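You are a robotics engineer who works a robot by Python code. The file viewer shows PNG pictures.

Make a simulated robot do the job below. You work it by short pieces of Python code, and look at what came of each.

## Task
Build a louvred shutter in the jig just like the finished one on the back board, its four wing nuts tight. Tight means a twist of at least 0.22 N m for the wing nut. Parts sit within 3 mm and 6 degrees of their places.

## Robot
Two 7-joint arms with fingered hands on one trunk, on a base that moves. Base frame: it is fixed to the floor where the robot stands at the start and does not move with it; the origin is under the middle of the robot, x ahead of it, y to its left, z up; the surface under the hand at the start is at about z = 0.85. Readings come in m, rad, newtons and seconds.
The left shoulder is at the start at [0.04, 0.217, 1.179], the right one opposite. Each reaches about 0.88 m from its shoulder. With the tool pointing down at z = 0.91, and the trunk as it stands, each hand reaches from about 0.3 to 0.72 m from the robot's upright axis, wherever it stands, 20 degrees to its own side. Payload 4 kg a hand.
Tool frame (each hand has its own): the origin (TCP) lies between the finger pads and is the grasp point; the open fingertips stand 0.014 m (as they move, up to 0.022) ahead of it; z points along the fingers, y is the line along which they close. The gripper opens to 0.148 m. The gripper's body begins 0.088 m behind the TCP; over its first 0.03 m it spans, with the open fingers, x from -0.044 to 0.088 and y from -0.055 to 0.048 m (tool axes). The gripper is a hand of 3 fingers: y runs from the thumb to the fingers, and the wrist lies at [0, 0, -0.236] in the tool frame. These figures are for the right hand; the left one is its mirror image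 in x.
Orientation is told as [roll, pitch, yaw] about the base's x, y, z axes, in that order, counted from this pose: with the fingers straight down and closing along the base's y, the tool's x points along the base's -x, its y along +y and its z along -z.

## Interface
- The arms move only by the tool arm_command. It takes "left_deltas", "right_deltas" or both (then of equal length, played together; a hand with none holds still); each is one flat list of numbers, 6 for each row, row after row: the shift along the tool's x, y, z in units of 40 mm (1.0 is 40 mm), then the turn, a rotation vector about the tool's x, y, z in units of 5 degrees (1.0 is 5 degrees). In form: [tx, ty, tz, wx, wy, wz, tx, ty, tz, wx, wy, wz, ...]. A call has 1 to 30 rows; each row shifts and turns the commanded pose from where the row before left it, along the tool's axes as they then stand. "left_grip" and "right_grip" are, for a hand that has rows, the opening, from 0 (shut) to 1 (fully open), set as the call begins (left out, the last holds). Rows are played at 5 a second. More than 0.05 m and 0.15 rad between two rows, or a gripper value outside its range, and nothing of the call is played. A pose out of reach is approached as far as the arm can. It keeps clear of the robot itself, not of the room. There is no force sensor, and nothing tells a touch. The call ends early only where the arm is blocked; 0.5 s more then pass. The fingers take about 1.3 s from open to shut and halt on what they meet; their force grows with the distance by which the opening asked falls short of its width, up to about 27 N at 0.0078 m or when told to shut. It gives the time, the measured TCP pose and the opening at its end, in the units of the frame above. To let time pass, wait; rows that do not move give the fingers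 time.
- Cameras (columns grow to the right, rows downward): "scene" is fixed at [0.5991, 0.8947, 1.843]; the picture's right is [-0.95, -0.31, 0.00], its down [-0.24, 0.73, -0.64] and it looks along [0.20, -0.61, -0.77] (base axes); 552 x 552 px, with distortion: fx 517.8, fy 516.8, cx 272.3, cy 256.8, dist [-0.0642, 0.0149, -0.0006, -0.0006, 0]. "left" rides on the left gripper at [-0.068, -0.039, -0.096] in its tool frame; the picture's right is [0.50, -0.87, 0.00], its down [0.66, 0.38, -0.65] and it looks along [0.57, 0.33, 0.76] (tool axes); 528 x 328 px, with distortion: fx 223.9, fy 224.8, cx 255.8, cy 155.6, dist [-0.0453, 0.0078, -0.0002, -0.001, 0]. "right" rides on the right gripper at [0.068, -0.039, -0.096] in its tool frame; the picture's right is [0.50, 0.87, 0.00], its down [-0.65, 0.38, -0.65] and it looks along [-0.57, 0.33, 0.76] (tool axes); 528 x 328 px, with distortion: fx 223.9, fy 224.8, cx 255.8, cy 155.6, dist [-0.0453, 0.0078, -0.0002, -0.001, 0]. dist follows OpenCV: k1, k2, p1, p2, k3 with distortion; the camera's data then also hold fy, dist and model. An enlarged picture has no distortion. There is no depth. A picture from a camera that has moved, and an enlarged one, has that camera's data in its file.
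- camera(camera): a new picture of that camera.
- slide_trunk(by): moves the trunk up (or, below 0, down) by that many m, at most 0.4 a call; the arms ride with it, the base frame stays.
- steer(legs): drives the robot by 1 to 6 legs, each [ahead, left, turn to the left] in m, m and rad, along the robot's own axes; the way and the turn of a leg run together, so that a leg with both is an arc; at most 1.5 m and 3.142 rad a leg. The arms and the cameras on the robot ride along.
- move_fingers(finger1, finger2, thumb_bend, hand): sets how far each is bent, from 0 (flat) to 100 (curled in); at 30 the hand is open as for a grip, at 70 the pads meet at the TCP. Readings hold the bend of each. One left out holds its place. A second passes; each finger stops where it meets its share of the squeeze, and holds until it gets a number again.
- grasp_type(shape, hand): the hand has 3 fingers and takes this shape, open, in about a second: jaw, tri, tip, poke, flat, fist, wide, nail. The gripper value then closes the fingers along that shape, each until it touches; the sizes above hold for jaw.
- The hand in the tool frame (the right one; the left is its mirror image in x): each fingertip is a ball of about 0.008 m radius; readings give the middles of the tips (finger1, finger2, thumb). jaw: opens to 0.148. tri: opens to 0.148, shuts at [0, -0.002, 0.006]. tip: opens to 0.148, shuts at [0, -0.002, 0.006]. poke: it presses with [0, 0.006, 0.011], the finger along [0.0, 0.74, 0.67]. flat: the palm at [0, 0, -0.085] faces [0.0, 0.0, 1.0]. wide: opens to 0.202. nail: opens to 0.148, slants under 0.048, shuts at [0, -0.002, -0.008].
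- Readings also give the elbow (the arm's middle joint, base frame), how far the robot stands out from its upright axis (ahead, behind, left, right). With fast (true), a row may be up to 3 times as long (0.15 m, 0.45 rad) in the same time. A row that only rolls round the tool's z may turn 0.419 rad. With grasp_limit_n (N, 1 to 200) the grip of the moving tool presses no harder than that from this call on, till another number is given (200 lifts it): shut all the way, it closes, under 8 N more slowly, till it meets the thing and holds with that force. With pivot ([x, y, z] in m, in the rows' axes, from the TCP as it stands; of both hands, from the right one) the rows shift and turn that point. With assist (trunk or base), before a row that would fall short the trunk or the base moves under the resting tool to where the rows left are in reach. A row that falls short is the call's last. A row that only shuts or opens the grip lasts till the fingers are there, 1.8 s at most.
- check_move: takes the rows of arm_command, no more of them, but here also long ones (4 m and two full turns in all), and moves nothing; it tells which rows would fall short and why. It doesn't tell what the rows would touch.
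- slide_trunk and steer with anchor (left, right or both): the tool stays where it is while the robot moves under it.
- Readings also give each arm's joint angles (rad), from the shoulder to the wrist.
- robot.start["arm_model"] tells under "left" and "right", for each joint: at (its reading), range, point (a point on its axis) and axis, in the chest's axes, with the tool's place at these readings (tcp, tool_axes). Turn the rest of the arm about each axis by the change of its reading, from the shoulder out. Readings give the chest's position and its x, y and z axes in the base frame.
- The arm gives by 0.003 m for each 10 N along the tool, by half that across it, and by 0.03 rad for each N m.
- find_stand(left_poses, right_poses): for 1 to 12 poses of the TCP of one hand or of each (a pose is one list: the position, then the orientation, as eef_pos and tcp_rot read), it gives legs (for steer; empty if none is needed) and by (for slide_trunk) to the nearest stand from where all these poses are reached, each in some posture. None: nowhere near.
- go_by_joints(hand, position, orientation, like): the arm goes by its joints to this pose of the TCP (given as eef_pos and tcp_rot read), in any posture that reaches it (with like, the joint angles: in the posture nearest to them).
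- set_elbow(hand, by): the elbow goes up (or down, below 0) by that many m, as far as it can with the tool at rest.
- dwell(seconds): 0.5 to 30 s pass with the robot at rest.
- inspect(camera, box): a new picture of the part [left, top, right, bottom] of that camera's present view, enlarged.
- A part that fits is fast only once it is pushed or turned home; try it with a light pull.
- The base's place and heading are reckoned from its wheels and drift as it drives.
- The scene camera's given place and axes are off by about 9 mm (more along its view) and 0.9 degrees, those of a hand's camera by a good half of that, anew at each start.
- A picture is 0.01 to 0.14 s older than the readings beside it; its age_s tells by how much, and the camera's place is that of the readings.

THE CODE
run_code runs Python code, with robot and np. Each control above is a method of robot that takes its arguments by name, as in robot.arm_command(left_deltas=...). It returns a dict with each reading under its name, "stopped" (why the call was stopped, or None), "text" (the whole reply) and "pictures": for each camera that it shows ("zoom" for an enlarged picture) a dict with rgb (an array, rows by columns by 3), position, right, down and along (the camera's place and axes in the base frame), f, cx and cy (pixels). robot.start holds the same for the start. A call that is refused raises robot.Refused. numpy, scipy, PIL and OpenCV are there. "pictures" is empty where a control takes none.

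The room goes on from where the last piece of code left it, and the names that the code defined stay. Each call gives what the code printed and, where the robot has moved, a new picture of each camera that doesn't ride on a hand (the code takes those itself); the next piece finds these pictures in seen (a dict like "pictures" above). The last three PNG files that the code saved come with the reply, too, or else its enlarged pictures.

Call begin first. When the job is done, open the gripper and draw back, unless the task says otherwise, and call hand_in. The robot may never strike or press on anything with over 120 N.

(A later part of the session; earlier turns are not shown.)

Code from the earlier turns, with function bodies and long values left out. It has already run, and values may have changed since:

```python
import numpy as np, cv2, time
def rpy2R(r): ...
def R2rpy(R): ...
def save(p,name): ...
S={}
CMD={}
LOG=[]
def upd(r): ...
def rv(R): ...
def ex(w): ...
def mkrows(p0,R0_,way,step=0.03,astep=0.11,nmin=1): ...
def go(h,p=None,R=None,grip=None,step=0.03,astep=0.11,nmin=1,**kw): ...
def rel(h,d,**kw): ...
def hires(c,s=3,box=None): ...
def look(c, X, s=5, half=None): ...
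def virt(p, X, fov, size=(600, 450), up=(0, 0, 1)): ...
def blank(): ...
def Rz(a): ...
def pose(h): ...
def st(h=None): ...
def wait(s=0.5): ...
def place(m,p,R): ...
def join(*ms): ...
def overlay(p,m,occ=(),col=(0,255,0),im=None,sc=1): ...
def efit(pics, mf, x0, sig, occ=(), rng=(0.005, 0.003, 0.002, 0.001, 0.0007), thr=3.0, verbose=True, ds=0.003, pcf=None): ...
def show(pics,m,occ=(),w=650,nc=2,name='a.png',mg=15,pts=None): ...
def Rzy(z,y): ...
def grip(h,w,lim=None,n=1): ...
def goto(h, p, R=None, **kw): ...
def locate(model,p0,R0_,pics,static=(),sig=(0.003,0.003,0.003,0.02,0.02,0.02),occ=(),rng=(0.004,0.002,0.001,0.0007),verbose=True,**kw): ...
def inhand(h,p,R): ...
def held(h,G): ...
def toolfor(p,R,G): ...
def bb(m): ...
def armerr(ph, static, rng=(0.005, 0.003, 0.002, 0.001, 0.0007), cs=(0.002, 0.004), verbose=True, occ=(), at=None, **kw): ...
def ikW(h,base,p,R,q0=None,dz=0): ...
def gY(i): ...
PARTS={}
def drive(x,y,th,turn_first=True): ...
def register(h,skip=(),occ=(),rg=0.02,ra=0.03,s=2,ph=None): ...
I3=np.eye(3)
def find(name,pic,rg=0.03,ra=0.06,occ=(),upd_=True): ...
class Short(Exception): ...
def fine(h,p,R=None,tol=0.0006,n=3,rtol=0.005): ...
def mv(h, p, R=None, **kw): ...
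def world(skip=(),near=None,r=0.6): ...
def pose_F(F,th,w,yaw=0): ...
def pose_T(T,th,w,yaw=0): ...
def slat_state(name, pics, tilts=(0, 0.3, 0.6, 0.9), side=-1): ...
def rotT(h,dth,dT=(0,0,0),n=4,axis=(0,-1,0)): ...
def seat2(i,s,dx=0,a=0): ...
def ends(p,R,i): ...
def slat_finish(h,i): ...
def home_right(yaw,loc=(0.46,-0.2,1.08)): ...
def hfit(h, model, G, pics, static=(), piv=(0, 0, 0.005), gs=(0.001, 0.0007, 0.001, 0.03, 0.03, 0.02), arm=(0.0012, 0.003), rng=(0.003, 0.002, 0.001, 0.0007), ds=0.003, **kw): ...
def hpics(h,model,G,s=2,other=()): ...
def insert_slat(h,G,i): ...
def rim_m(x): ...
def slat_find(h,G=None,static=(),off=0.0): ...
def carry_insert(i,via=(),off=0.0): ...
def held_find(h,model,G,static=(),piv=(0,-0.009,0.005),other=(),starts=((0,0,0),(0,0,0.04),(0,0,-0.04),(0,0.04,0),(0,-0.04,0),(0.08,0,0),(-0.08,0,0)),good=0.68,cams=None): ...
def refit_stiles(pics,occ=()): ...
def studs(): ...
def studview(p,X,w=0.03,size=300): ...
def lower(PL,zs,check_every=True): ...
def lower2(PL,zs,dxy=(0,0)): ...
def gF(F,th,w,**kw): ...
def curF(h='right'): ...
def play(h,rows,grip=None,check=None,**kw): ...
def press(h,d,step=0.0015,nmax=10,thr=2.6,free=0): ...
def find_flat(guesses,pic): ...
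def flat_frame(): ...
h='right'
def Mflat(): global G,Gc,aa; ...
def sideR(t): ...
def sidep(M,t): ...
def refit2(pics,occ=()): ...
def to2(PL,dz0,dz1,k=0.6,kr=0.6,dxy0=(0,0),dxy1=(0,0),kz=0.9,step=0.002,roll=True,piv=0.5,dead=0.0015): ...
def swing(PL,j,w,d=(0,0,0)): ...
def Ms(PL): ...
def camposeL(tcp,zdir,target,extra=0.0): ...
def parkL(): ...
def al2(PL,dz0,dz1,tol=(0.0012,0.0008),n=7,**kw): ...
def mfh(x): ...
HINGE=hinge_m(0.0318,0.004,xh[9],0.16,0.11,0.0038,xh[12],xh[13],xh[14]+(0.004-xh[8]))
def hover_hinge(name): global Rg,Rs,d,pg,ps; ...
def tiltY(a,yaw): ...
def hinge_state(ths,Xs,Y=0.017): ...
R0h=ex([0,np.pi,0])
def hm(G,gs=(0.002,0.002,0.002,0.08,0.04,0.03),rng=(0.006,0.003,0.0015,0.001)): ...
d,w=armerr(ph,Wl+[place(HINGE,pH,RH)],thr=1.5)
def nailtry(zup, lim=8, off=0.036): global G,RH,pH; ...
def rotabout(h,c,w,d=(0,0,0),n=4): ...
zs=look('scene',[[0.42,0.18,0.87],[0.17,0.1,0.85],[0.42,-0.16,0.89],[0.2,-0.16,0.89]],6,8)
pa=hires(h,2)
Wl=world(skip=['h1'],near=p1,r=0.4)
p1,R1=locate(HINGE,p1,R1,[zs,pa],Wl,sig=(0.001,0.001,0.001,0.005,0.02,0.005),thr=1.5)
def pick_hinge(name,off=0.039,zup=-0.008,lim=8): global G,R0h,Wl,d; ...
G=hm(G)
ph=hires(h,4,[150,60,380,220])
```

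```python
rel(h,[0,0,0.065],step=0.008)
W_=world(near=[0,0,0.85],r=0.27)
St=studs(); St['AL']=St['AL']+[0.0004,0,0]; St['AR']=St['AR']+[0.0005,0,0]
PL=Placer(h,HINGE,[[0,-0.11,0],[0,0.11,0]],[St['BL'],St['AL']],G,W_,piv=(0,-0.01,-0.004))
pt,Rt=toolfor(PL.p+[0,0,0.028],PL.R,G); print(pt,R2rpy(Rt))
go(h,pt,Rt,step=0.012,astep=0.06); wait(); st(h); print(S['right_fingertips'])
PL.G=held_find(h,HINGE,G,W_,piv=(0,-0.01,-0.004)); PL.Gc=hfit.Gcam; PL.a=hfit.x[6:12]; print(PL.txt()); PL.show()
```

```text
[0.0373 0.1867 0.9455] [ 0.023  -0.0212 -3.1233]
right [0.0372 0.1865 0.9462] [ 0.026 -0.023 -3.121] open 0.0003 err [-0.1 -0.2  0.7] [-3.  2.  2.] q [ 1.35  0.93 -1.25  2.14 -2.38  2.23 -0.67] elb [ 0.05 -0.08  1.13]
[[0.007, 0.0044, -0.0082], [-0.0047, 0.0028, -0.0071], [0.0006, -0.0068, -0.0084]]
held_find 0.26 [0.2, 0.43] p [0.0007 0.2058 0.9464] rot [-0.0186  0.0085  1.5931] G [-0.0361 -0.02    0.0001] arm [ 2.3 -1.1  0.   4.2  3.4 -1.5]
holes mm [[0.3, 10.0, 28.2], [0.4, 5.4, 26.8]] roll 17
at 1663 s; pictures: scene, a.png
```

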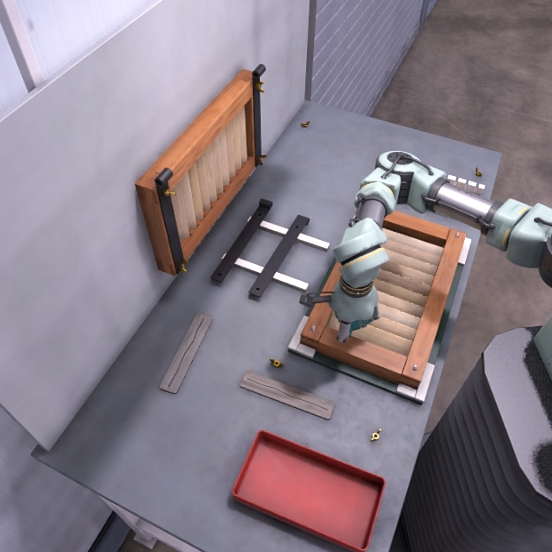

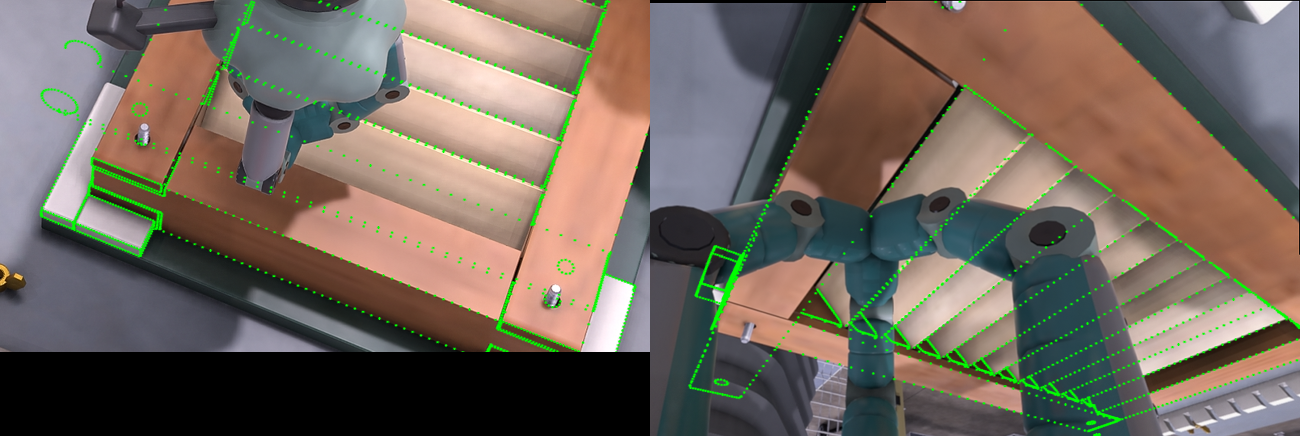

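```python
for l in LOG[-9:]: print(l['clock'],np.round(l['right_eef_pos'],3),l['right_opening'])
rel(h,[0,0,0.05],step=0.02); go(h,[0.15,-0.05,1.03],[0,0,np.pi/2],step=0.025,grip=0.053/0.148); wait()
zs=look('scene',[[0.42,0.18,0.87],[0.17,0.1,0.85],[0.42,-0.16,0.89],[0.2,-0.16,0.89]],6,8)
PARTS['h1']=(HINGE,np.array([0.265,0.025,0.8657]),I3)
p1,R1=find('h1',zs,rg=0.02,ra=0.1)
p2,R2=find('h2',zs,rg=0.004,ra=0.01)
save(overlay(zs,join(place(*PARTS['h1']),place(*PARTS['h2']))),'a.png')
```

```text
1647.1 [0.869 0.125 0.871] 0.0382
1648.1 [0.87  0.126 0.872] 0.0382
1649.4 [0.84  0.128 0.876] 0.0382
1650.3 [0.859 0.126 0.876] 0.0382
1651.4 [0.84  0.126 0.88 ] 0.0382
1653.4 [0.84  0.126 0.881] 0.0382
1655.7 [0.839 0.127 0.945] 0.0382
1662.6 [0.646 0.338 0.946] 0.0003
1663.1 [0.646 0.338 0.946] 0.0003
loc [0.2738 0.0171 0.8657] rot [ 0.      0.     -0.0216] d [ 0.8  0.1  0.   0.   0.  -1.6] sd [0.1 0.2 0.  0.  0.  0.9] [(192, 126)] []
h1 score 7.81 7.04
loc [0.378  0.0177 0.8657] rot [0.     0.     0.0006] d [ 0.2 -0.2  0.   0.   0.  -0.3] sd [0.1 0.2 0.  0.  0.  0.8] [(191, 152)] []
h2 score 8.51 0
at 1668 s; pictures: scene, a.png
```

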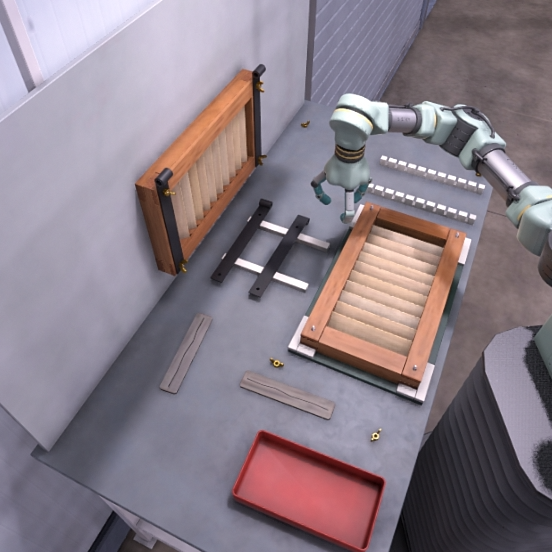

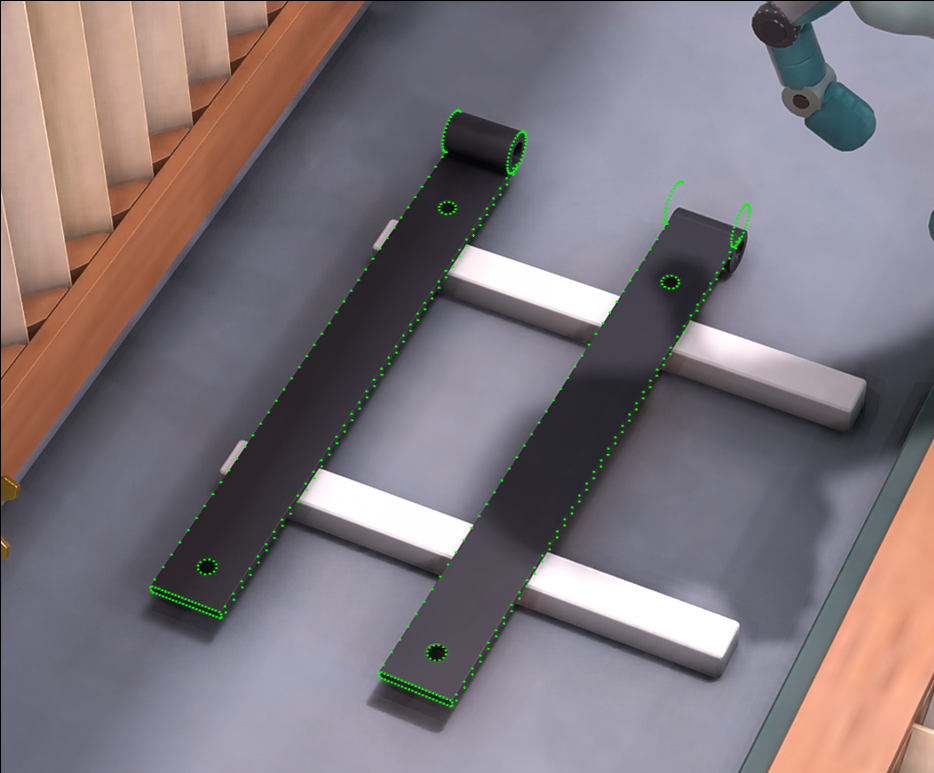

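```python
pH=np.array([0.2738,0.0171,0.8697]); RH=Rz(-0.0216)@ex([0,np.pi,0]); PARTS.pop('h1'); Wl=world(near=pH,r=0.4); R0h=ex([0,np.pi,0])
def hm2(G,tag=''):
    pics=[look('scene',bb(place(HINGE,*held(h,G))),6,25),hires(h,2)]
    p1,R1=hfit(h,HINGE,G,pics,Wl,(0,-0.01,-0.005),(0.002,0.002,0.002,0.08,0.04,0.03),rng=(0.006,0.003,0.0015,0.001),ds=0.003,thr=1.5); G=inhand(h,p1,R1)
    g=hfit.Gcam; c=g[0]+g[1]@[0,-0.038,0.002]; n=g[1][:,2]*np.sign(-g[1][2,2])
    print(tag,hfit.q,'z',round(p1[2],4),'mid(tool)',(c*1e3).round(1),'pitch,roll',(n[:2]*1e3).round(0),'tips',(np.array(S['right_fingertips'])*1e3).round(1).tolist()); return G
def nail_grab(pH,RH,zup,lim,off=0.037):
    global G
    r=0.053/2+0.008; ax=RH[:,1]*[1,1,0]; n=np.cross([0,0,1],ax); Rg=Rzy([0,0,-1],n); pg=pH-ax*off+n*(r/4-0.0003); pg[2]=0.8697+zup
    if np.linalg.norm(pose(h)[0]-pg)>0.03: goto(h,pg+[0,0,0.05],Rg,step=0.02)
    mv(h,pg+[0,0,0.022],Rg,step=0.008); wait()
    ph=hires(h,2); d,w=armerr(ph,Wl+[place(HINGE,pH,RH)],thr=1.5,verbose=False); assert np.abs(d).max()<0.004
    pq=pg-d*[1,1,0.6]; mv(h,pq,step=0.004); fine(h,pq,n=2,tol=0.001); print('tcp-target',((pose(h)[0]-pq)*1e3).round(1),'d',(d*1e3).round(1))
    G=inhand(h,pH-d*[1,1,0.6],RH)
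    grip(h,0,lim=lim); wait(1.5); G=hm2(G,'closed')
    rel(h,[0,0,0.008],step=0.002,check=False); wait(); G=hm2(G,'lifted')
def shake(k=1.0):
    global G
    pc,Rc=CMD[h]
    play(h,mkrows(pc,Rc,[(pc+[-0.02*k,0,0],Rz(0.08*k)@Rc),(pc+[0,0,0.004],Rz(-0.04*k)@Rc),(pc,Rc),(pc,Rc)],0.05,0.14)); G=hm2(G,'shaken')
def setdown():
    global G,pH,RH
    p,R=held(h,G); zb=min((p+R@[x,y,z])[2] for x in(-0.016,0.016) for y in(-0.09,0.05) for z in(0,0.004))
    if S['right_opening']>0.02 and zb>0.866: rel(h,[0,0,0.8657-zb],step=0.002,check=False)
    grip(h,0.053); wait(); G=hm2(G,'released'); pH,RH=held(h,G)
nail_grab(pH,RH,-0.0115,8)
if S['right_opening']>0.03: shake()
if S['right_opening']>0.03: shake(1.5)
show(locate.pc,locate.m,w=650,pts=bb(place(HINGE,*held(h,G))),mg=50)
```

```text
tcp-target [0.  2.  1.5] d [ 0.5 -0.3  0.2]
closed [0.69, 0.91] z 0.8696 mid(tool) [  3.6  -9.6 -10.6] pitch,roll [11. 52.] tips [[19.8, 13.8, -10.9], [-15.6, 12.5, -8.5], [0.2, -31.3, -7.9]]
lifted [0.67, 0.97] z 0.875 mid(tool) [  3.4 -13.2 -11.9] pitch,roll [-22. 400.] tips [[16.0, 9.7, -10.4], [-14.2, 8.2, -11.0], [0.1, -26.6, -9.6]]
shaken [0.49, 0.76] z 0.875 mid(tool) [  3.9 -12.8 -11.3] pitch,roll [-16. 554.] tips [[9.2, 5.4, -11.5], [-6.0, 4.8, -12.9], [-0.1, -18.2, -8.9]]
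at 1684 s; pictures: scene, a.png
```

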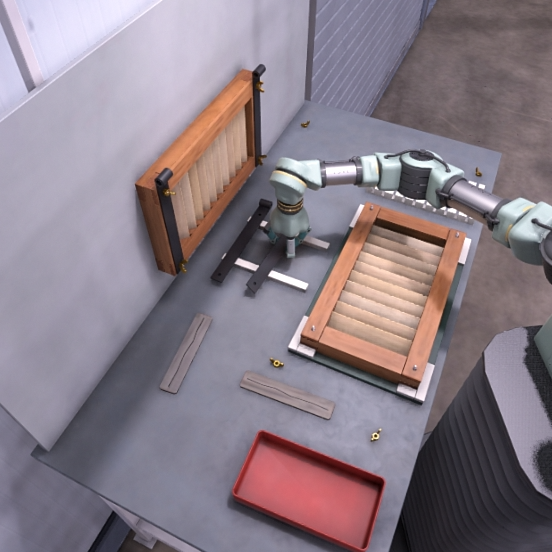

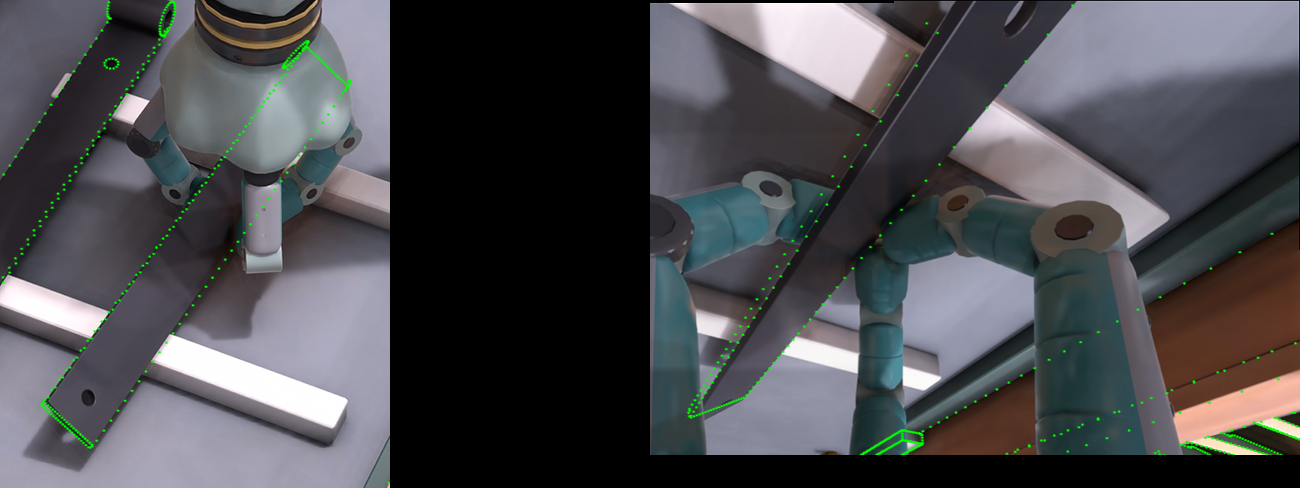

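```python
rel(h,[0,0,-0.006],step=0.002,check=False); grip(h,0.034); grip(h,0.055); wait(); rel(h,[0,0,0.03],step=0.008)
go(h,[0.2,-0.08,0.97],[0,0,1.2],step=0.02); wait()
zs=look('scene',[[0.42,0.18,0.87],[0.17,0.1,0.85],[0.42,-0.16,0.89],[0.2,-0.16,0.89]],6,8)
def find_hinge(name,p,pic,rg=0.016,ra=0.1):
    out=[]
    for R,z in((I3,0.8657),(ex([0,np.pi,0]),0.8697)):
        PARTS[name]=(HINGE,np.array([p[0],p[1],z]),R); p1,R1=find(name,pic,rg=rg,ra=ra); out.append((efit.info[0][1]/efit.info[0][0],p1,R1))
    b=max(out,key=lambda o:o[0]); PARTS[name]=(HINGE,b[1],b[2]); print('up' if b[2][2,2]>0 else 'DOWN',[round(o[0],2) for o in out]); return b[1],b[2]
pH,RH=find_hinge('h1',[0.272,0.017],zs)
save(overlay(zs,place(HINGE,pH,RH)),'a.png')
```

```text
loc [0.2826 0.0049 0.8657] rot [ 0.      0.     -0.0459] d [ 0.6 -2.1  0.   0.   0.  -5.9] sd [0.1 0.7 0.  0.  0.  1.6] [(192, 63)] []
h1 score 5.31 5.27
loc [0.2836 0.0268 0.8697] rot [ 0.0715  3.1408 -0.    ] d [-0.4 -0.2  0.   0.   0.  -5.5] sd [0.1 0.6 0.  0.  0.  1.5] [(173, 70)] []
h1 score 5.82 5.55
DOWN [0.33, 0.4]
at 1692 s; pictures: scene, a.png
```

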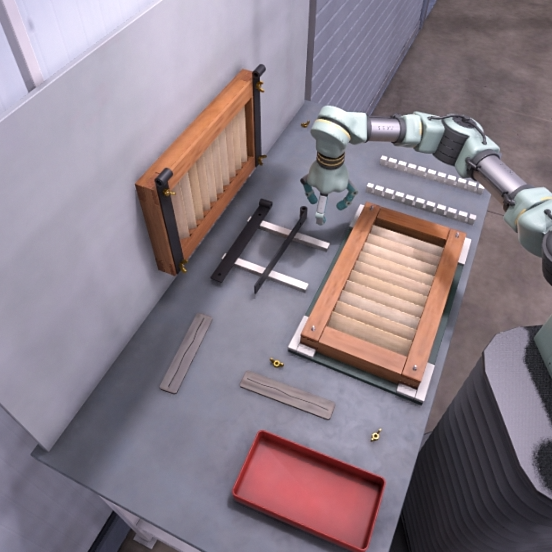

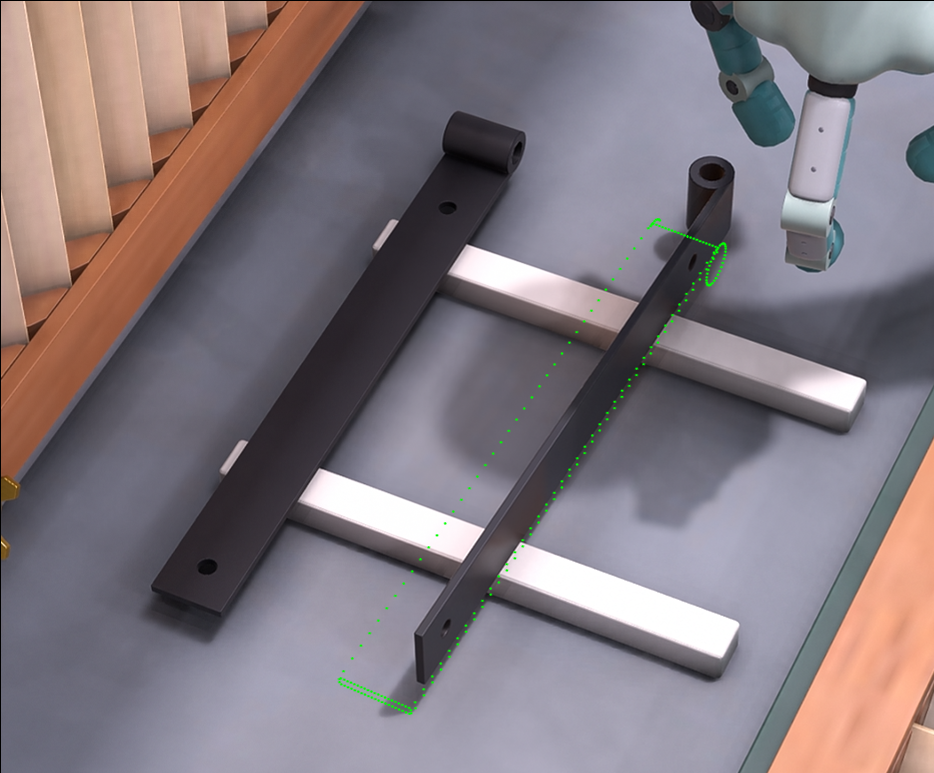

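```python
PARTS.pop('h1'); Wl=world(near=[0.27,0,0.87],r=0.4)
p1,R1=hinge_state((np.pi/2,),(0.262,0.266,0.27,0.274),Y=0.02)
c=p1+R1@[0,-0.03,0.004]; print(c)
upd(robot.grasp_type(shape='jaw',hand='right')); grip(h,0.075)
rT=0.075/2+0.008; pg=np.array([c[0]+0.02-rT,c[1],0.887+0.006])
go(h,pg+[0,0,0.05],[0,0,np.pi/2],step=0.02); goto(h,pg+[0,0,0.025],step=0.01); mv(h,pg,step=0.005)
rel(h,[-0.024,0,0],step=0.003,check=False); wait()
rel(h,[0,0,0.03],step=0.008); go(h,[0.17,-0.08,0.98],[0,0,1.2],step=0.02); wait()
zs=look('scene',[[0.42,0.18,0.87],[0.17,0.1,0.85],[0.42,-0.16,0.89],[0.2,-0.16,0.89]],6,8)
pH,RH=find_hinge('h1',[c[0]-0.021,0.02],zs)
save(overlay(zs,place(HINGE,pH,RH)),'a.png')
```

```text
[(165, 157), (122, 107)] [0.2684 0.0132 0.8824] [ 0.0366  1.5602 -0.0399] [[0.2692, -0.0139, 0.8666], [0.2689, -0.0138, 0.8984]]
[ 0.2709 -0.0169  0.8825]
loc [0.2513 0.0137 0.8657] rot [ 0.      0.     -0.0321] d [-0.6 -0.3  0.   0.   0.  -2.1] sd [0.1 0.2 0.  0.  0.  0.8] [(192, 151)] []
h1 score 8.81 7.15
loc [0.2518 0.0276 0.8697] rot [ 0.0504  3.1412 -0.    ] d [-0.1 -0.4  0.   0.   0.  -2.1] sd [0.1 0.2 0.  0.  0.  1.1] [(173, 102)] []
h1 score 8.14 7.9
up [0.79, 0.59]
at 1707 s; pictures: scene, a.png
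```

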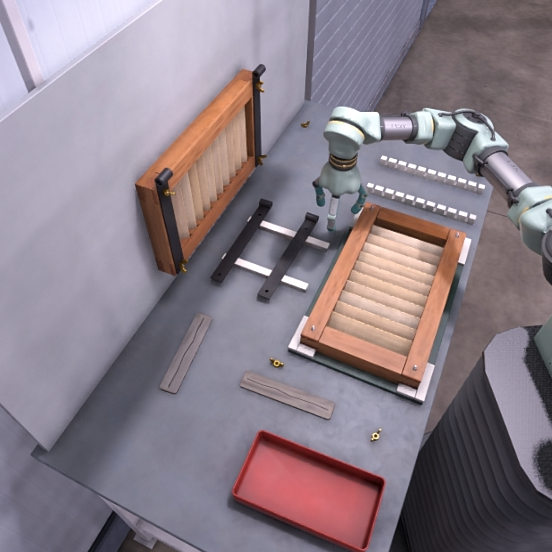

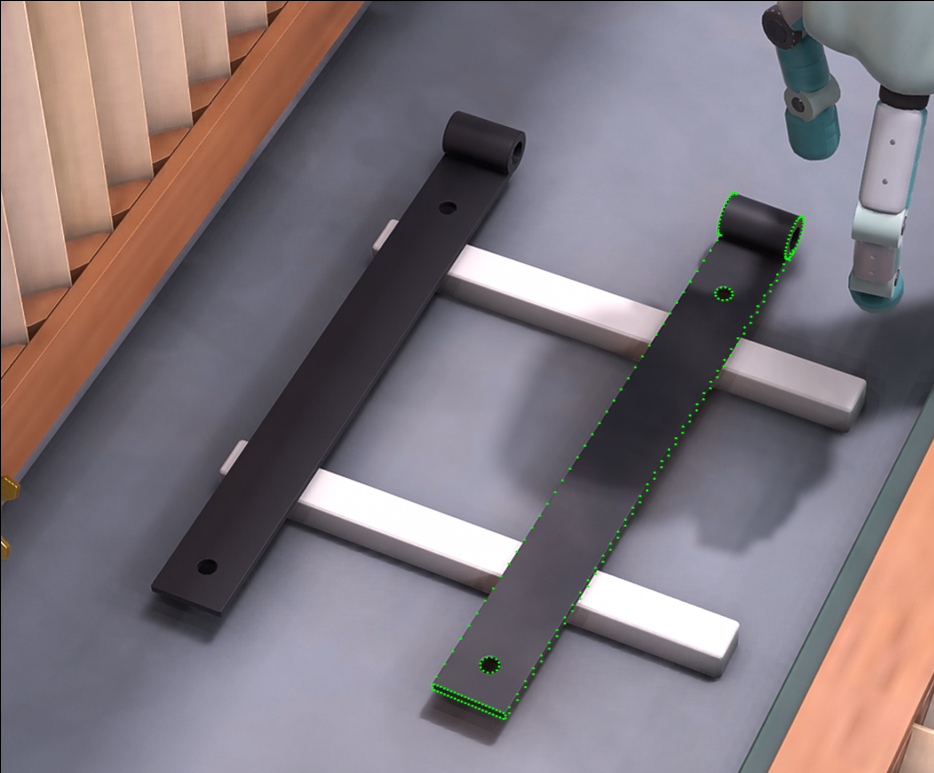

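```python
def push_hinge(name,dy):
    _,p,R=PARTS[name]; ax=R[:,1]*[1,1,0]; kn=p+R@[0,-0.158,0]; Rg=Rzy([0,0,-1],-ax)
    pg=kn-ax*0.012; pg[2]=0.886
    go(h,pg+[0,0,0.07],[0,0,2.3],step=0.02); go(h,pg+[0,0,0.05],Rg,step=0.02)
    upd(robot.move_fingers(finger1=66,finger2=66,thumb_bend=28,hand='right')); print(S['right_fingertips'])
    goto(h,pg+[0,0,0.025],Rg,step=0.01); mv(h,pg,step=0.005); st(h)
    yf=(S['right_fingertips'][0][1]+S['right_fingertips'][1][1])/2; gap=0.012+yf-0.009
    rel(h,ax*(gap+dy),step=0.003,check=False); rel(h,-ax*0.005,step=0.003,check=False); rel(h,[0,0,0.06],step=0.012)
push_hinge('h1',0.021)
grip(h,0.06); go(h,[0.17,-0.1,0.98],[0,0,2.2],step=0.02); go(h,[0.17,-0.08,0.98],[0,0,1.4],step=0.02); wait()
zs=look('scene',[[0.42,0.2,0.87],[0.17,0.1,0.85],[0.42,-0.16,0.89],[0.2,-0.16,0.89]],6,8)
PARTS['h1']=(HINGE,pH+[0,0.02,0],RH); pH,RH=find('h1',zs,rg=0.012,ra=0.08)
save(overlay(zs,place(HINGE,pH,RH)),'a.png')
```

```text
[[0.0309, 0.018, 0.009], [-0.03, 0.0179, 0.009], [0.0006, -0.0592, 0.0071]]
right [ 0.2454 -0.1568  0.8864] [ 0.001 -0.005  3.108] open 0.0843 err [-0.7 -2.4  2.5] [-1.  5. -2.] q [ 1.13  1.35 -1.17  1.15 -2.22  1.83 -1.79] elb [-0.03 -0.22  1.14]
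loc [0.252  0.0311 0.8657] rot [ 0.      0.     -0.0318] d [ 0.7 -0.6  0.   0.   0.   0.3] sd [0.1 0.2 0.  0.  0.  0.8] [(192, 150)] []
h1 score 9.14 7.32
at 1730 s; pictures: scene, a.png
```

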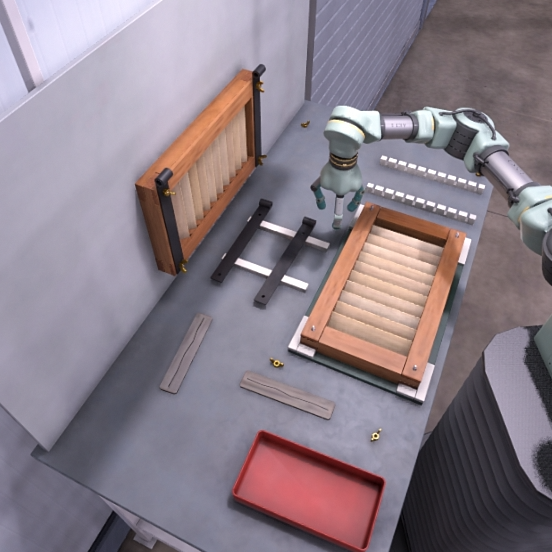

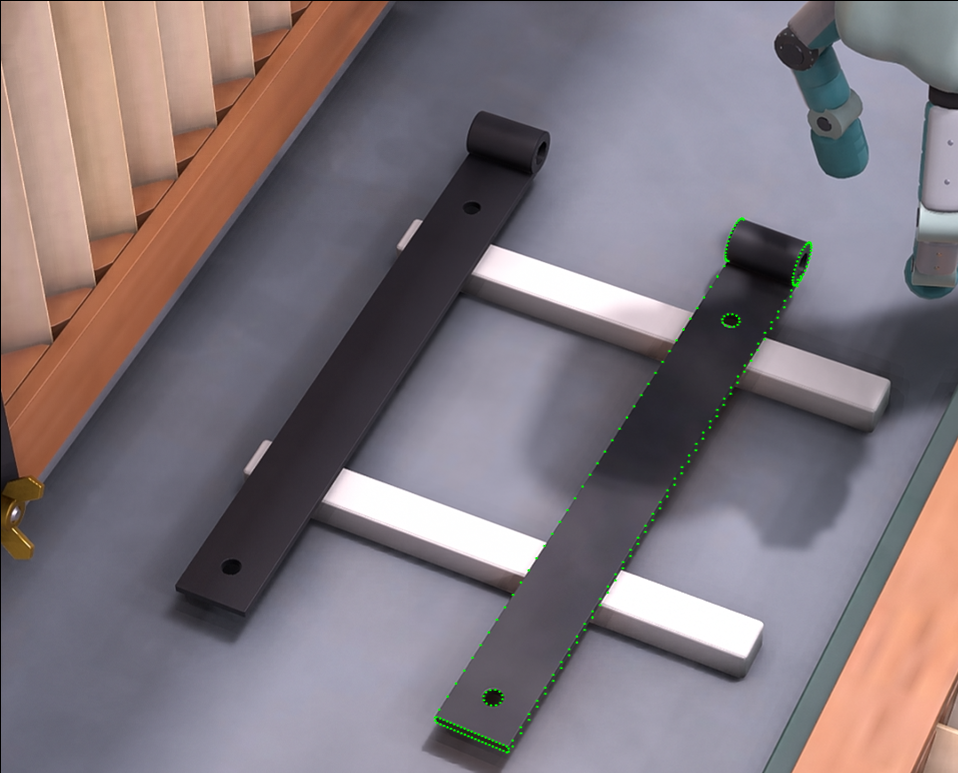

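```python
upd(robot.grasp_type(shape='nail',hand='right')); grip(h,0.050,lim=9); wait(); print(S['right_fingertips'])
def cradle(name,off=0.035,wend=0.016):
    global G,Wl,pH,RH
    _,pH,RH=PARTS.pop(name); Wl=world(near=pH,r=0.4)
    r=0.050/2+0.008; ax=RH[:,1]*[1,1,0]; n=np.cross([0,0,1],ax); Rg=Rzy([0,0,-1],n); pg=pH-ax*off+n*(r/4); pg[2]=0.8525
    goto(h,pg+[0,0,0.06],Rg,step=0.02); mv(h,pg+[0,0,0.03],Rg,step=0.008); wait(); st(h)
    ph=hires(h,2); d,w=armerr(ph,Wl+[place(HINGE,pH,RH)],thr=1.5,verbose=False); assert np.abs(d).max()<0.004
    pq=pg-d*[1,1,0.6]; fine(h,pq+[0,0,0.03],n=1); mv(h,pq,step=0.004); print('tcp-target',((pose(h)[0]-pq)*1e3).round(1),'d',(d*1e3).round(1))
    G=inhand(h,pH-d*[1,1,0.6],RH)
    grip(h,0.036); wait(); G=hm2(G,'touch'); p,R=held(h,G)
    rel(h,-n*0.003,grip=0.026/0.148,check=False); wait(); G=hm2(inhand(h,p,R),'half'); p,R=held(h,G)
    rel(h,-n*0.001,grip=wend/0.148,check=False); wait(1.0); G=hm2(inhand(h,p,R),'under')
    show(locate.pc,locate.m,w=650,pts=bb(place(HINGE,*held(h,G))),mg=50)
cradle('h1')
```

```text
[[0.028, 0.017, -0.0067], [-0.028, 0.0163, -0.0062], [0.0001, -0.0331, -0.0064]]
right [ 0.2403 -0.0025  0.8847] [-0.001 -0.001  1.541] open 0.05 err [-2.8 -0.8  1.4] [2. 2. 1.] q [ 1.1   1.15 -1.03  1.38 -2.43  1.99  0.08] elb [ 0.01 -0.16  1.11]
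tcp-target [ 0.2  0.9 -1.1] d [ 1.7 -1.7  0.5]
touch [0.59, 0.84] z 0.8662 mid(tool) [  5.5 -11.  -14.5] pitch,roll [ 8. 83.] tips [[21.4, 12.0, -8.7], [-21.0, 12.9, -7.9], [0.2, -26.4, -7.4]]
half [0.43, 0.64] z 0.8649 mid(tool) [  6.7 -12.5 -12.8] pitch,roll [ 30. 160.] tips [[15.2, 9.1, -9.7], [-15.2, 10.2, -10.1], [-0.3, -19.0, -8.8]]
under [0.68, 0.88] z 0.869 mid(tool) [  9.  -14.  -17.4] pitch,roll [  9. 286.] tips [[12.0, 6.8, -9.0], [-11.4, 6.4, -8.9], [0.2, -14.1, -8.2]]
at 1750 s; pictures: scene, a.png
```

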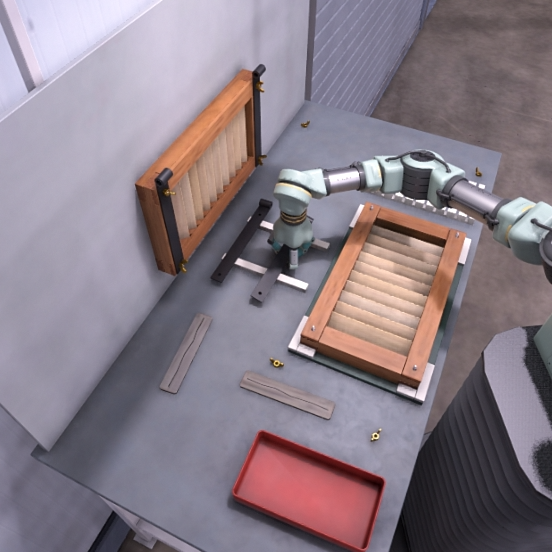

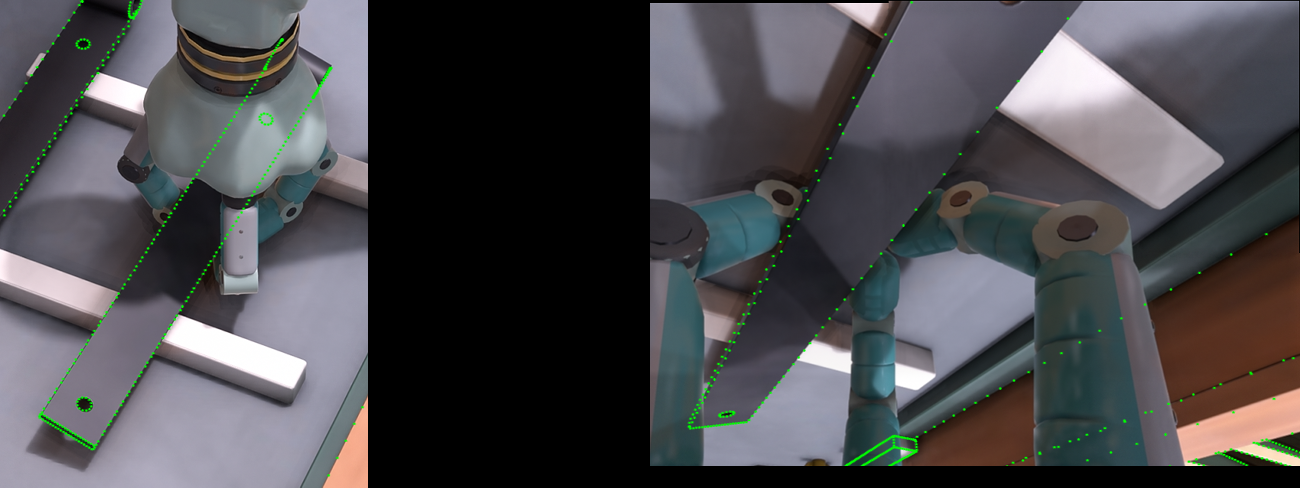

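```python
grip(h,0.03); grip(h,0.05); wait(); rel(h,[0,0,0.035],step=0.006); grip(h,0.053); wait()
pics=[look('scene',[[0.3,0.2,0.87],[0.2,0.2,0.87],[0.3,-0.15,0.89],[0.2,-0.15,0.89]],6,8),hires(h,2)]
PARTS['h1']=(HINGE,pH+[0.004,-0.004,0],RH); p1,R1=find('h1',pics[1],rg=0.01,ra=0.04); PARTS.pop('h1')
pH,RH=locate(HINGE,p1,R1,pics,Wl,sig=(0.002,0.002,0.0003,0.002,0.005,0.01),thr=1.5)
def nail_grab(pH,RH,zup,lim,off=0.037):
    global G
    ztop=max((pH+RH@[0,-off,z])[2] for z in(0,0.004))
    r=0.053/2+0.008; ax=RH[:,1]*[1,1,0]; n=np.cross([0,0,1],ax); Rg=Rzy([0,0,-1],n); pg=pH-ax*off+n*(r/4+0.0005); pg[2]=ztop+zup
    if np.linalg.norm(pose(h)[0]-pg)>0.05: goto(h,pg+[0,0,0.05],Rg,step=0.02)
    mv(h,pg+[0,0,0.022],Rg,step=0.008); wait()
    ph=hires(h,2); d,w=armerr(ph,Wl+[place(HINGE,pH,RH)],thr=1.5,verbose=False); assert np.abs(d).max()<0.004
    pq=pg-d*[1,1,0.6]; mv(h,pq,step=0.004)
    for i in range(4):
        e=pose(h)[0]-pq
        if abs(e[2])<0.0006 and np.abs(e).max()<0.002: break
        rel(h,-e*[0.4,0.4,0.5],check=False)
    print('tcp-target',((pose(h)[0]-pq)*1e3).round(1),'d',(d*1e3).round(1))
    G=inhand(h,pH-d*[1,1,0.6],RH)
    grip(h,0,lim=lim); wait(1.5); G=hm2(G,'closed')
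    rel(h,[0,0,0.008],step=0.002,check=False); wait(); G=hm2(G,'lifted')
nail_grab(pH,RH,-0.0085,8,off=0.037)
show(locate.pc,locate.m,w=650,pts=bb(place(HINGE,*held(h,G))),mg=50)
```

```text
loc [0.2558 0.0323 0.8657] rot [ 0.      0.     -0.0293] d [-0.2 -0.8  0.   0.   0.   2.5] sd [1.  1.3 0.  0.  0.  3.1] [(115, 101)] [[0.0, 0.2, 0.1]]
h1 score 9.13 7.09
loc [0.2566 0.0297 0.8658] rot [ 0.001   0.     -0.0313] d [ 0.8 -2.6  0.1  1.   0.  -2. ] sd [0.1 0.2 0.2 1.5 4.7 1.1] [(454, 359), (849, 379)] [[0.7, -0.7, -0.0]]
tcp-target [ 0.1 -0.3  0.2] d [ 1.  -1.7  0.9]
closed [0.63, 0.88] z 0.8653 mid(tool) [ 1.5 -7.4 -7.2] pitch,roll [1. 3.] tips [[19.1, 13.5, -9.5], [-17.3, 13.7, -10.5], [0.3, -31.5, -8.0]]
lifted [0.65, 0.9] z 0.8696 mid(tool) [ 0.3 -9.7 -4.3] pitch,roll [-6. 49.] tips [[17.1, 11.5, -10.8], [-18.6, 12.0, -10.3], [0.5, -32.1, -7.3]]
at 1763 s; pictures: scene, a.png
```

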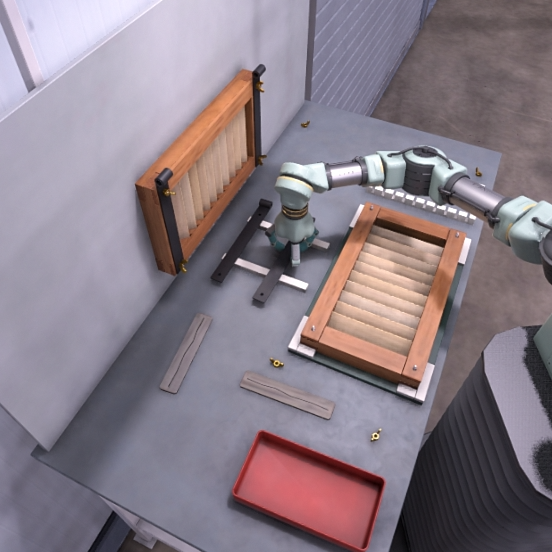

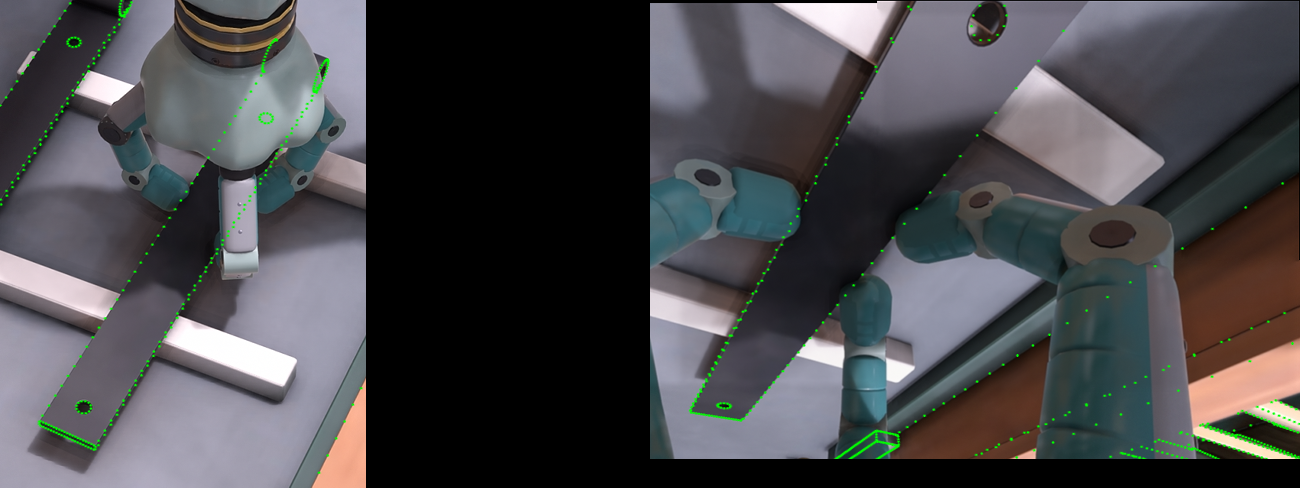

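```python
def ramp(h,p=None,R=None,v=0.012,w=0.02,**kw):
    # smooth start and stop
    pc,Rc=CMD[h];p=pc if p is None else np.asarray(p,float);R=Rc if R is None else (rpy2R(R) if np.shape(R)==(3,) else R)
    dw=rv(Rc.T@R);n=int(np.ceil(max(np.linalg.norm(p-pc)/v,np.linalg.norm(dw)/w,1)))+4
    s=np.minimum(np.minimum(np.arange(1,n+1),np.arange(n,0,-1)),5.0);s=np.cumsum(s)/s.sum()
    return play(h,mkrows(pc,Rc,[(pc+(p-pc)*t,Rc@ex(dw*t)) for t in s],1,1),**kw)
pc,Rc=CMD[h]
rel(h,[-0.03,0,0.003],step=0.015); rel(h,[0.03,0,0],step=0.015); rel(h,[0,0.015,0],step=0.015); rel(h,[0,-0.015,0],step=0.015); G=hm2(G,'transl')
if S['right_opening']>0.03:
    ramp(h,R=Rz(0.15)@Rc,w=0.02); ramp(h,R=Rc,w=0.02); G=hm2(G,'yaw.02')
if S['right_opening']>0.03:
    ramp(h,R=Rz(0.2)@Rc,w=0.05); ramp(h,R=Rc,w=0.05); G=hm2(G,'yaw.05')
blank()
```

```text
transl [0.64, 0.82] z 0.8745 mid(tool) [ 0.  -8.1 -4.2] pitch,roll [-9. 48.] tips [[17.1, 11.5, -10.8], [-18.6, 12.0, -10.3], [0.5, -32.1, -7.3]]
yaw.02 [0.66, 0.87] z 0.8738 mid(tool) [ 0.2 -8.9 -5.1] pitch,roll [-10.  44.] tips [[17.1, 11.5, -10.8], [-18.6, 12.0, -10.3], [0.5, -32.1, -7.3]]
yaw.05 [0.67, 0.91] z 0.8727 mid(tool) [-1.2 -9.4 -5. ] pitch,roll [-8. 43.] tips [[17.1, 11.5, -10.8], [-18.6, 12.0, -10.3], [0.5, -32.1, -7.3]]
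at 1776 s; pictures: scene, z.png
```

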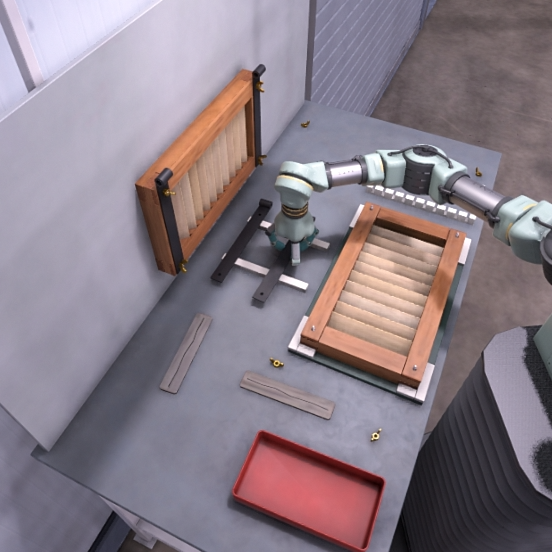

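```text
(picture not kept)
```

```python
def okgrip():
    if S['right_opening']<0.033: raise Short('lost: opening %.4f at %s'%(S['right_opening'],pose(h)[0]))
def carry_hinge(Yc=0.0):
    global G
    p,R=held(h,G); ramp(h,CMD[h][0]+[0,0,0.917-p[2]],v=0.006); okgrip()
    ramp(h,[0.039,Yc,CMD[h][0][2]],v=0.010); okgrip()
    y0=R2rpy(CMD[h][1])[2]; p,R=held(h,G); dy=np.pi/2-np.arctan2(R[1,0],R[0,0])
    for k in range(3):
        ramp(h,R=Rz(dy/3)@CMD[h][1],w=0.022); okgrip()
    st(h); print(S['right_fingertips'])
carry_hinge(0.0)
W_=world(near=[0,0,0.85],r=0.27); Wl=W_
G=hm2(G,'turned'); show(locate.pc,locate.m,w=650,pts=bb(place(HINGE,*held(h,G))),mg=50)
```

```text
right [0.0367 0.0014 0.9158] [ 0.004 -0.003 -3.141] open 0.0413 err [-2.3  1.4  1.6] [-6.  5. -2.] q [ 0.88  1.52 -0.95  2.28 -2.24  1.88 -0.89] elb [-0.07 -0.26  1.16]
[[0.0171, 0.0115, -0.0108], [-0.0186, 0.012, -0.0103], [0.0006, -0.0313, -0.0085]]
turned [0.81, 0.85] z 0.9185 mid(tool) [-1.1 -7.6 -5.2] pitch,roll [-17.  24.] tips [[17.1, 11.5, -10.8], [-18.6, 12.0, -10.3], [0.6, -31.3, -8.5]]
at 1802 s; pictures: scene, a.png
```

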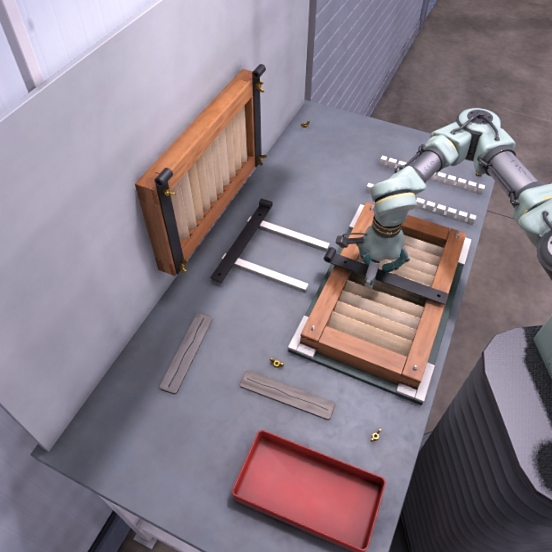

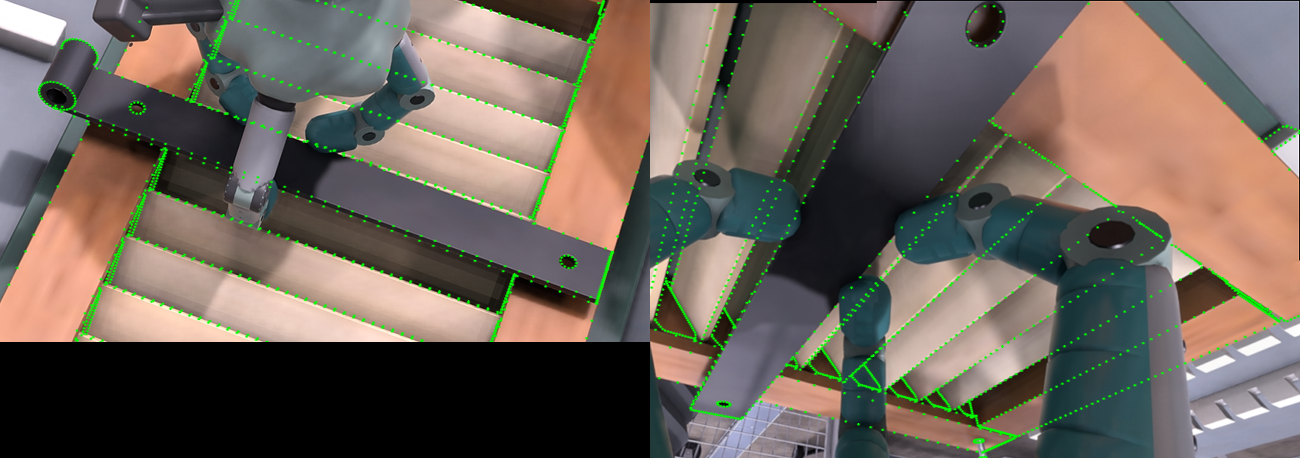

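```python
PL=Placer(h,HINGE,[[0,-0.11,0],[0,0.11,0]],[St['BL'],St['AL']],G,W_,piv=(0,-0.01,-0.004))
PL.a=hfit.x[6:12]
def over_studs(PL,dy):
    e=PL.e().mean(0); ramp(h,CMD[h][0]+[-e[0],-e[1]+dy,0],v=0.008); okgrip()
    ramp(h,CMD[h][0]+[0,0,0.006-PL.e()[:,2].min()],v=0.003); okgrip(); Ms(PL)
    e=PL.e().mean(0); ramp(h,CMD[h][0]+[-e[0],-e[1],0],v=0.005); okgrip(); Ms(PL)
over_studs(PL,-0.035)
PL.show()
```

```text
meas holes mm [[0.4, -36.4, 6.8], [0.4, -35.2, 5.7]] roll -23 [0.89, 0.93] z-err -1.0
  meas holes mm [[0.1, -0.7, 6.8], [0.1, 1.0, 6.5]] roll -16 [0.86, 0.9] z-err -1.0
at 1814 s; pictures: scene, a.png
```

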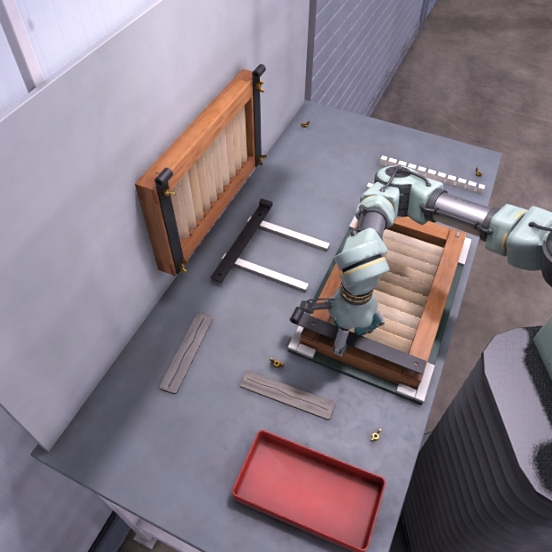

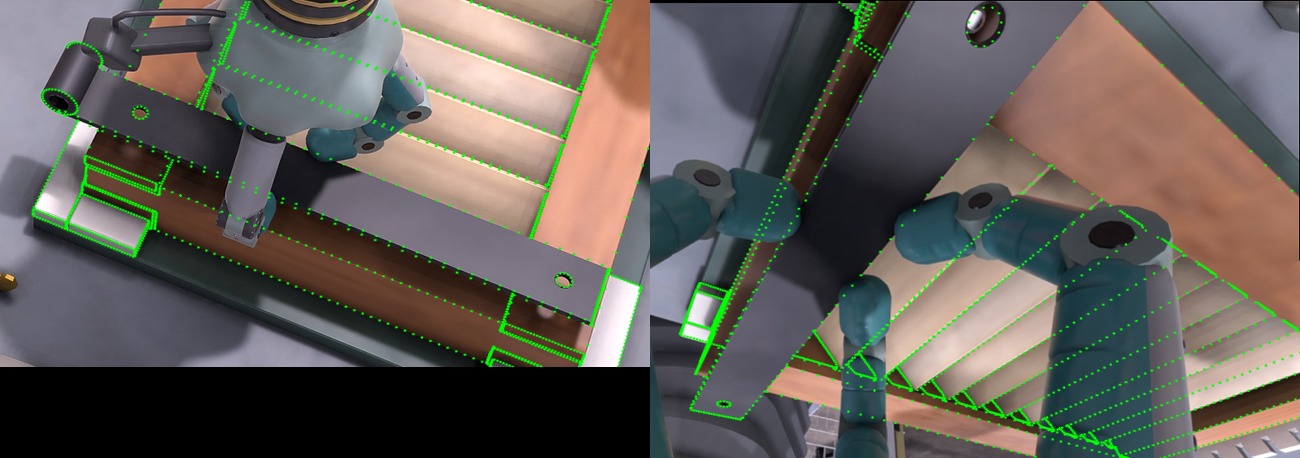

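```python
ok=al2(PL,0.0028,0.0025,tol=(0.0008,0.0008),roll=False); print(ok)
if ok:
    to2(PL,-0.003,-0.003,k=0.4,kr=0.3,roll=False,kz=1.0); e=Ms(PL)
    if e[:,2].max()<-0.001:
        to2(PL,-0.008,-0.008,k=0.4,kr=0.3,roll=False,kz=1.0); e=Ms(PL)
print(S['right_opening']); PL.show()
```

```text
meas holes mm [[0.1, 1.0, 3.8], [0.1, 0.1, 2.4]] roll -13 [0.88, 0.92] z-err -0.9
  meas holes mm [[0.1, 0.8, 3.5], [0.1, 0.1, 2.4]] roll -13 [0.88, 0.92] z-err -0.5
True
  meas holes mm [[-0.1, -0.4, -2.5], [-0.1, -0.3, -4.6]] roll -17 [0.91, 0.83] z-err -0.3
  meas holes mm [[0.6, -0.2, -6.1], [0.6, 0.7, -7.5]] roll -21 [0.85, 0.85] z-err 2.3
0.0413
at 1819 s; pictures: scene, a.png
```

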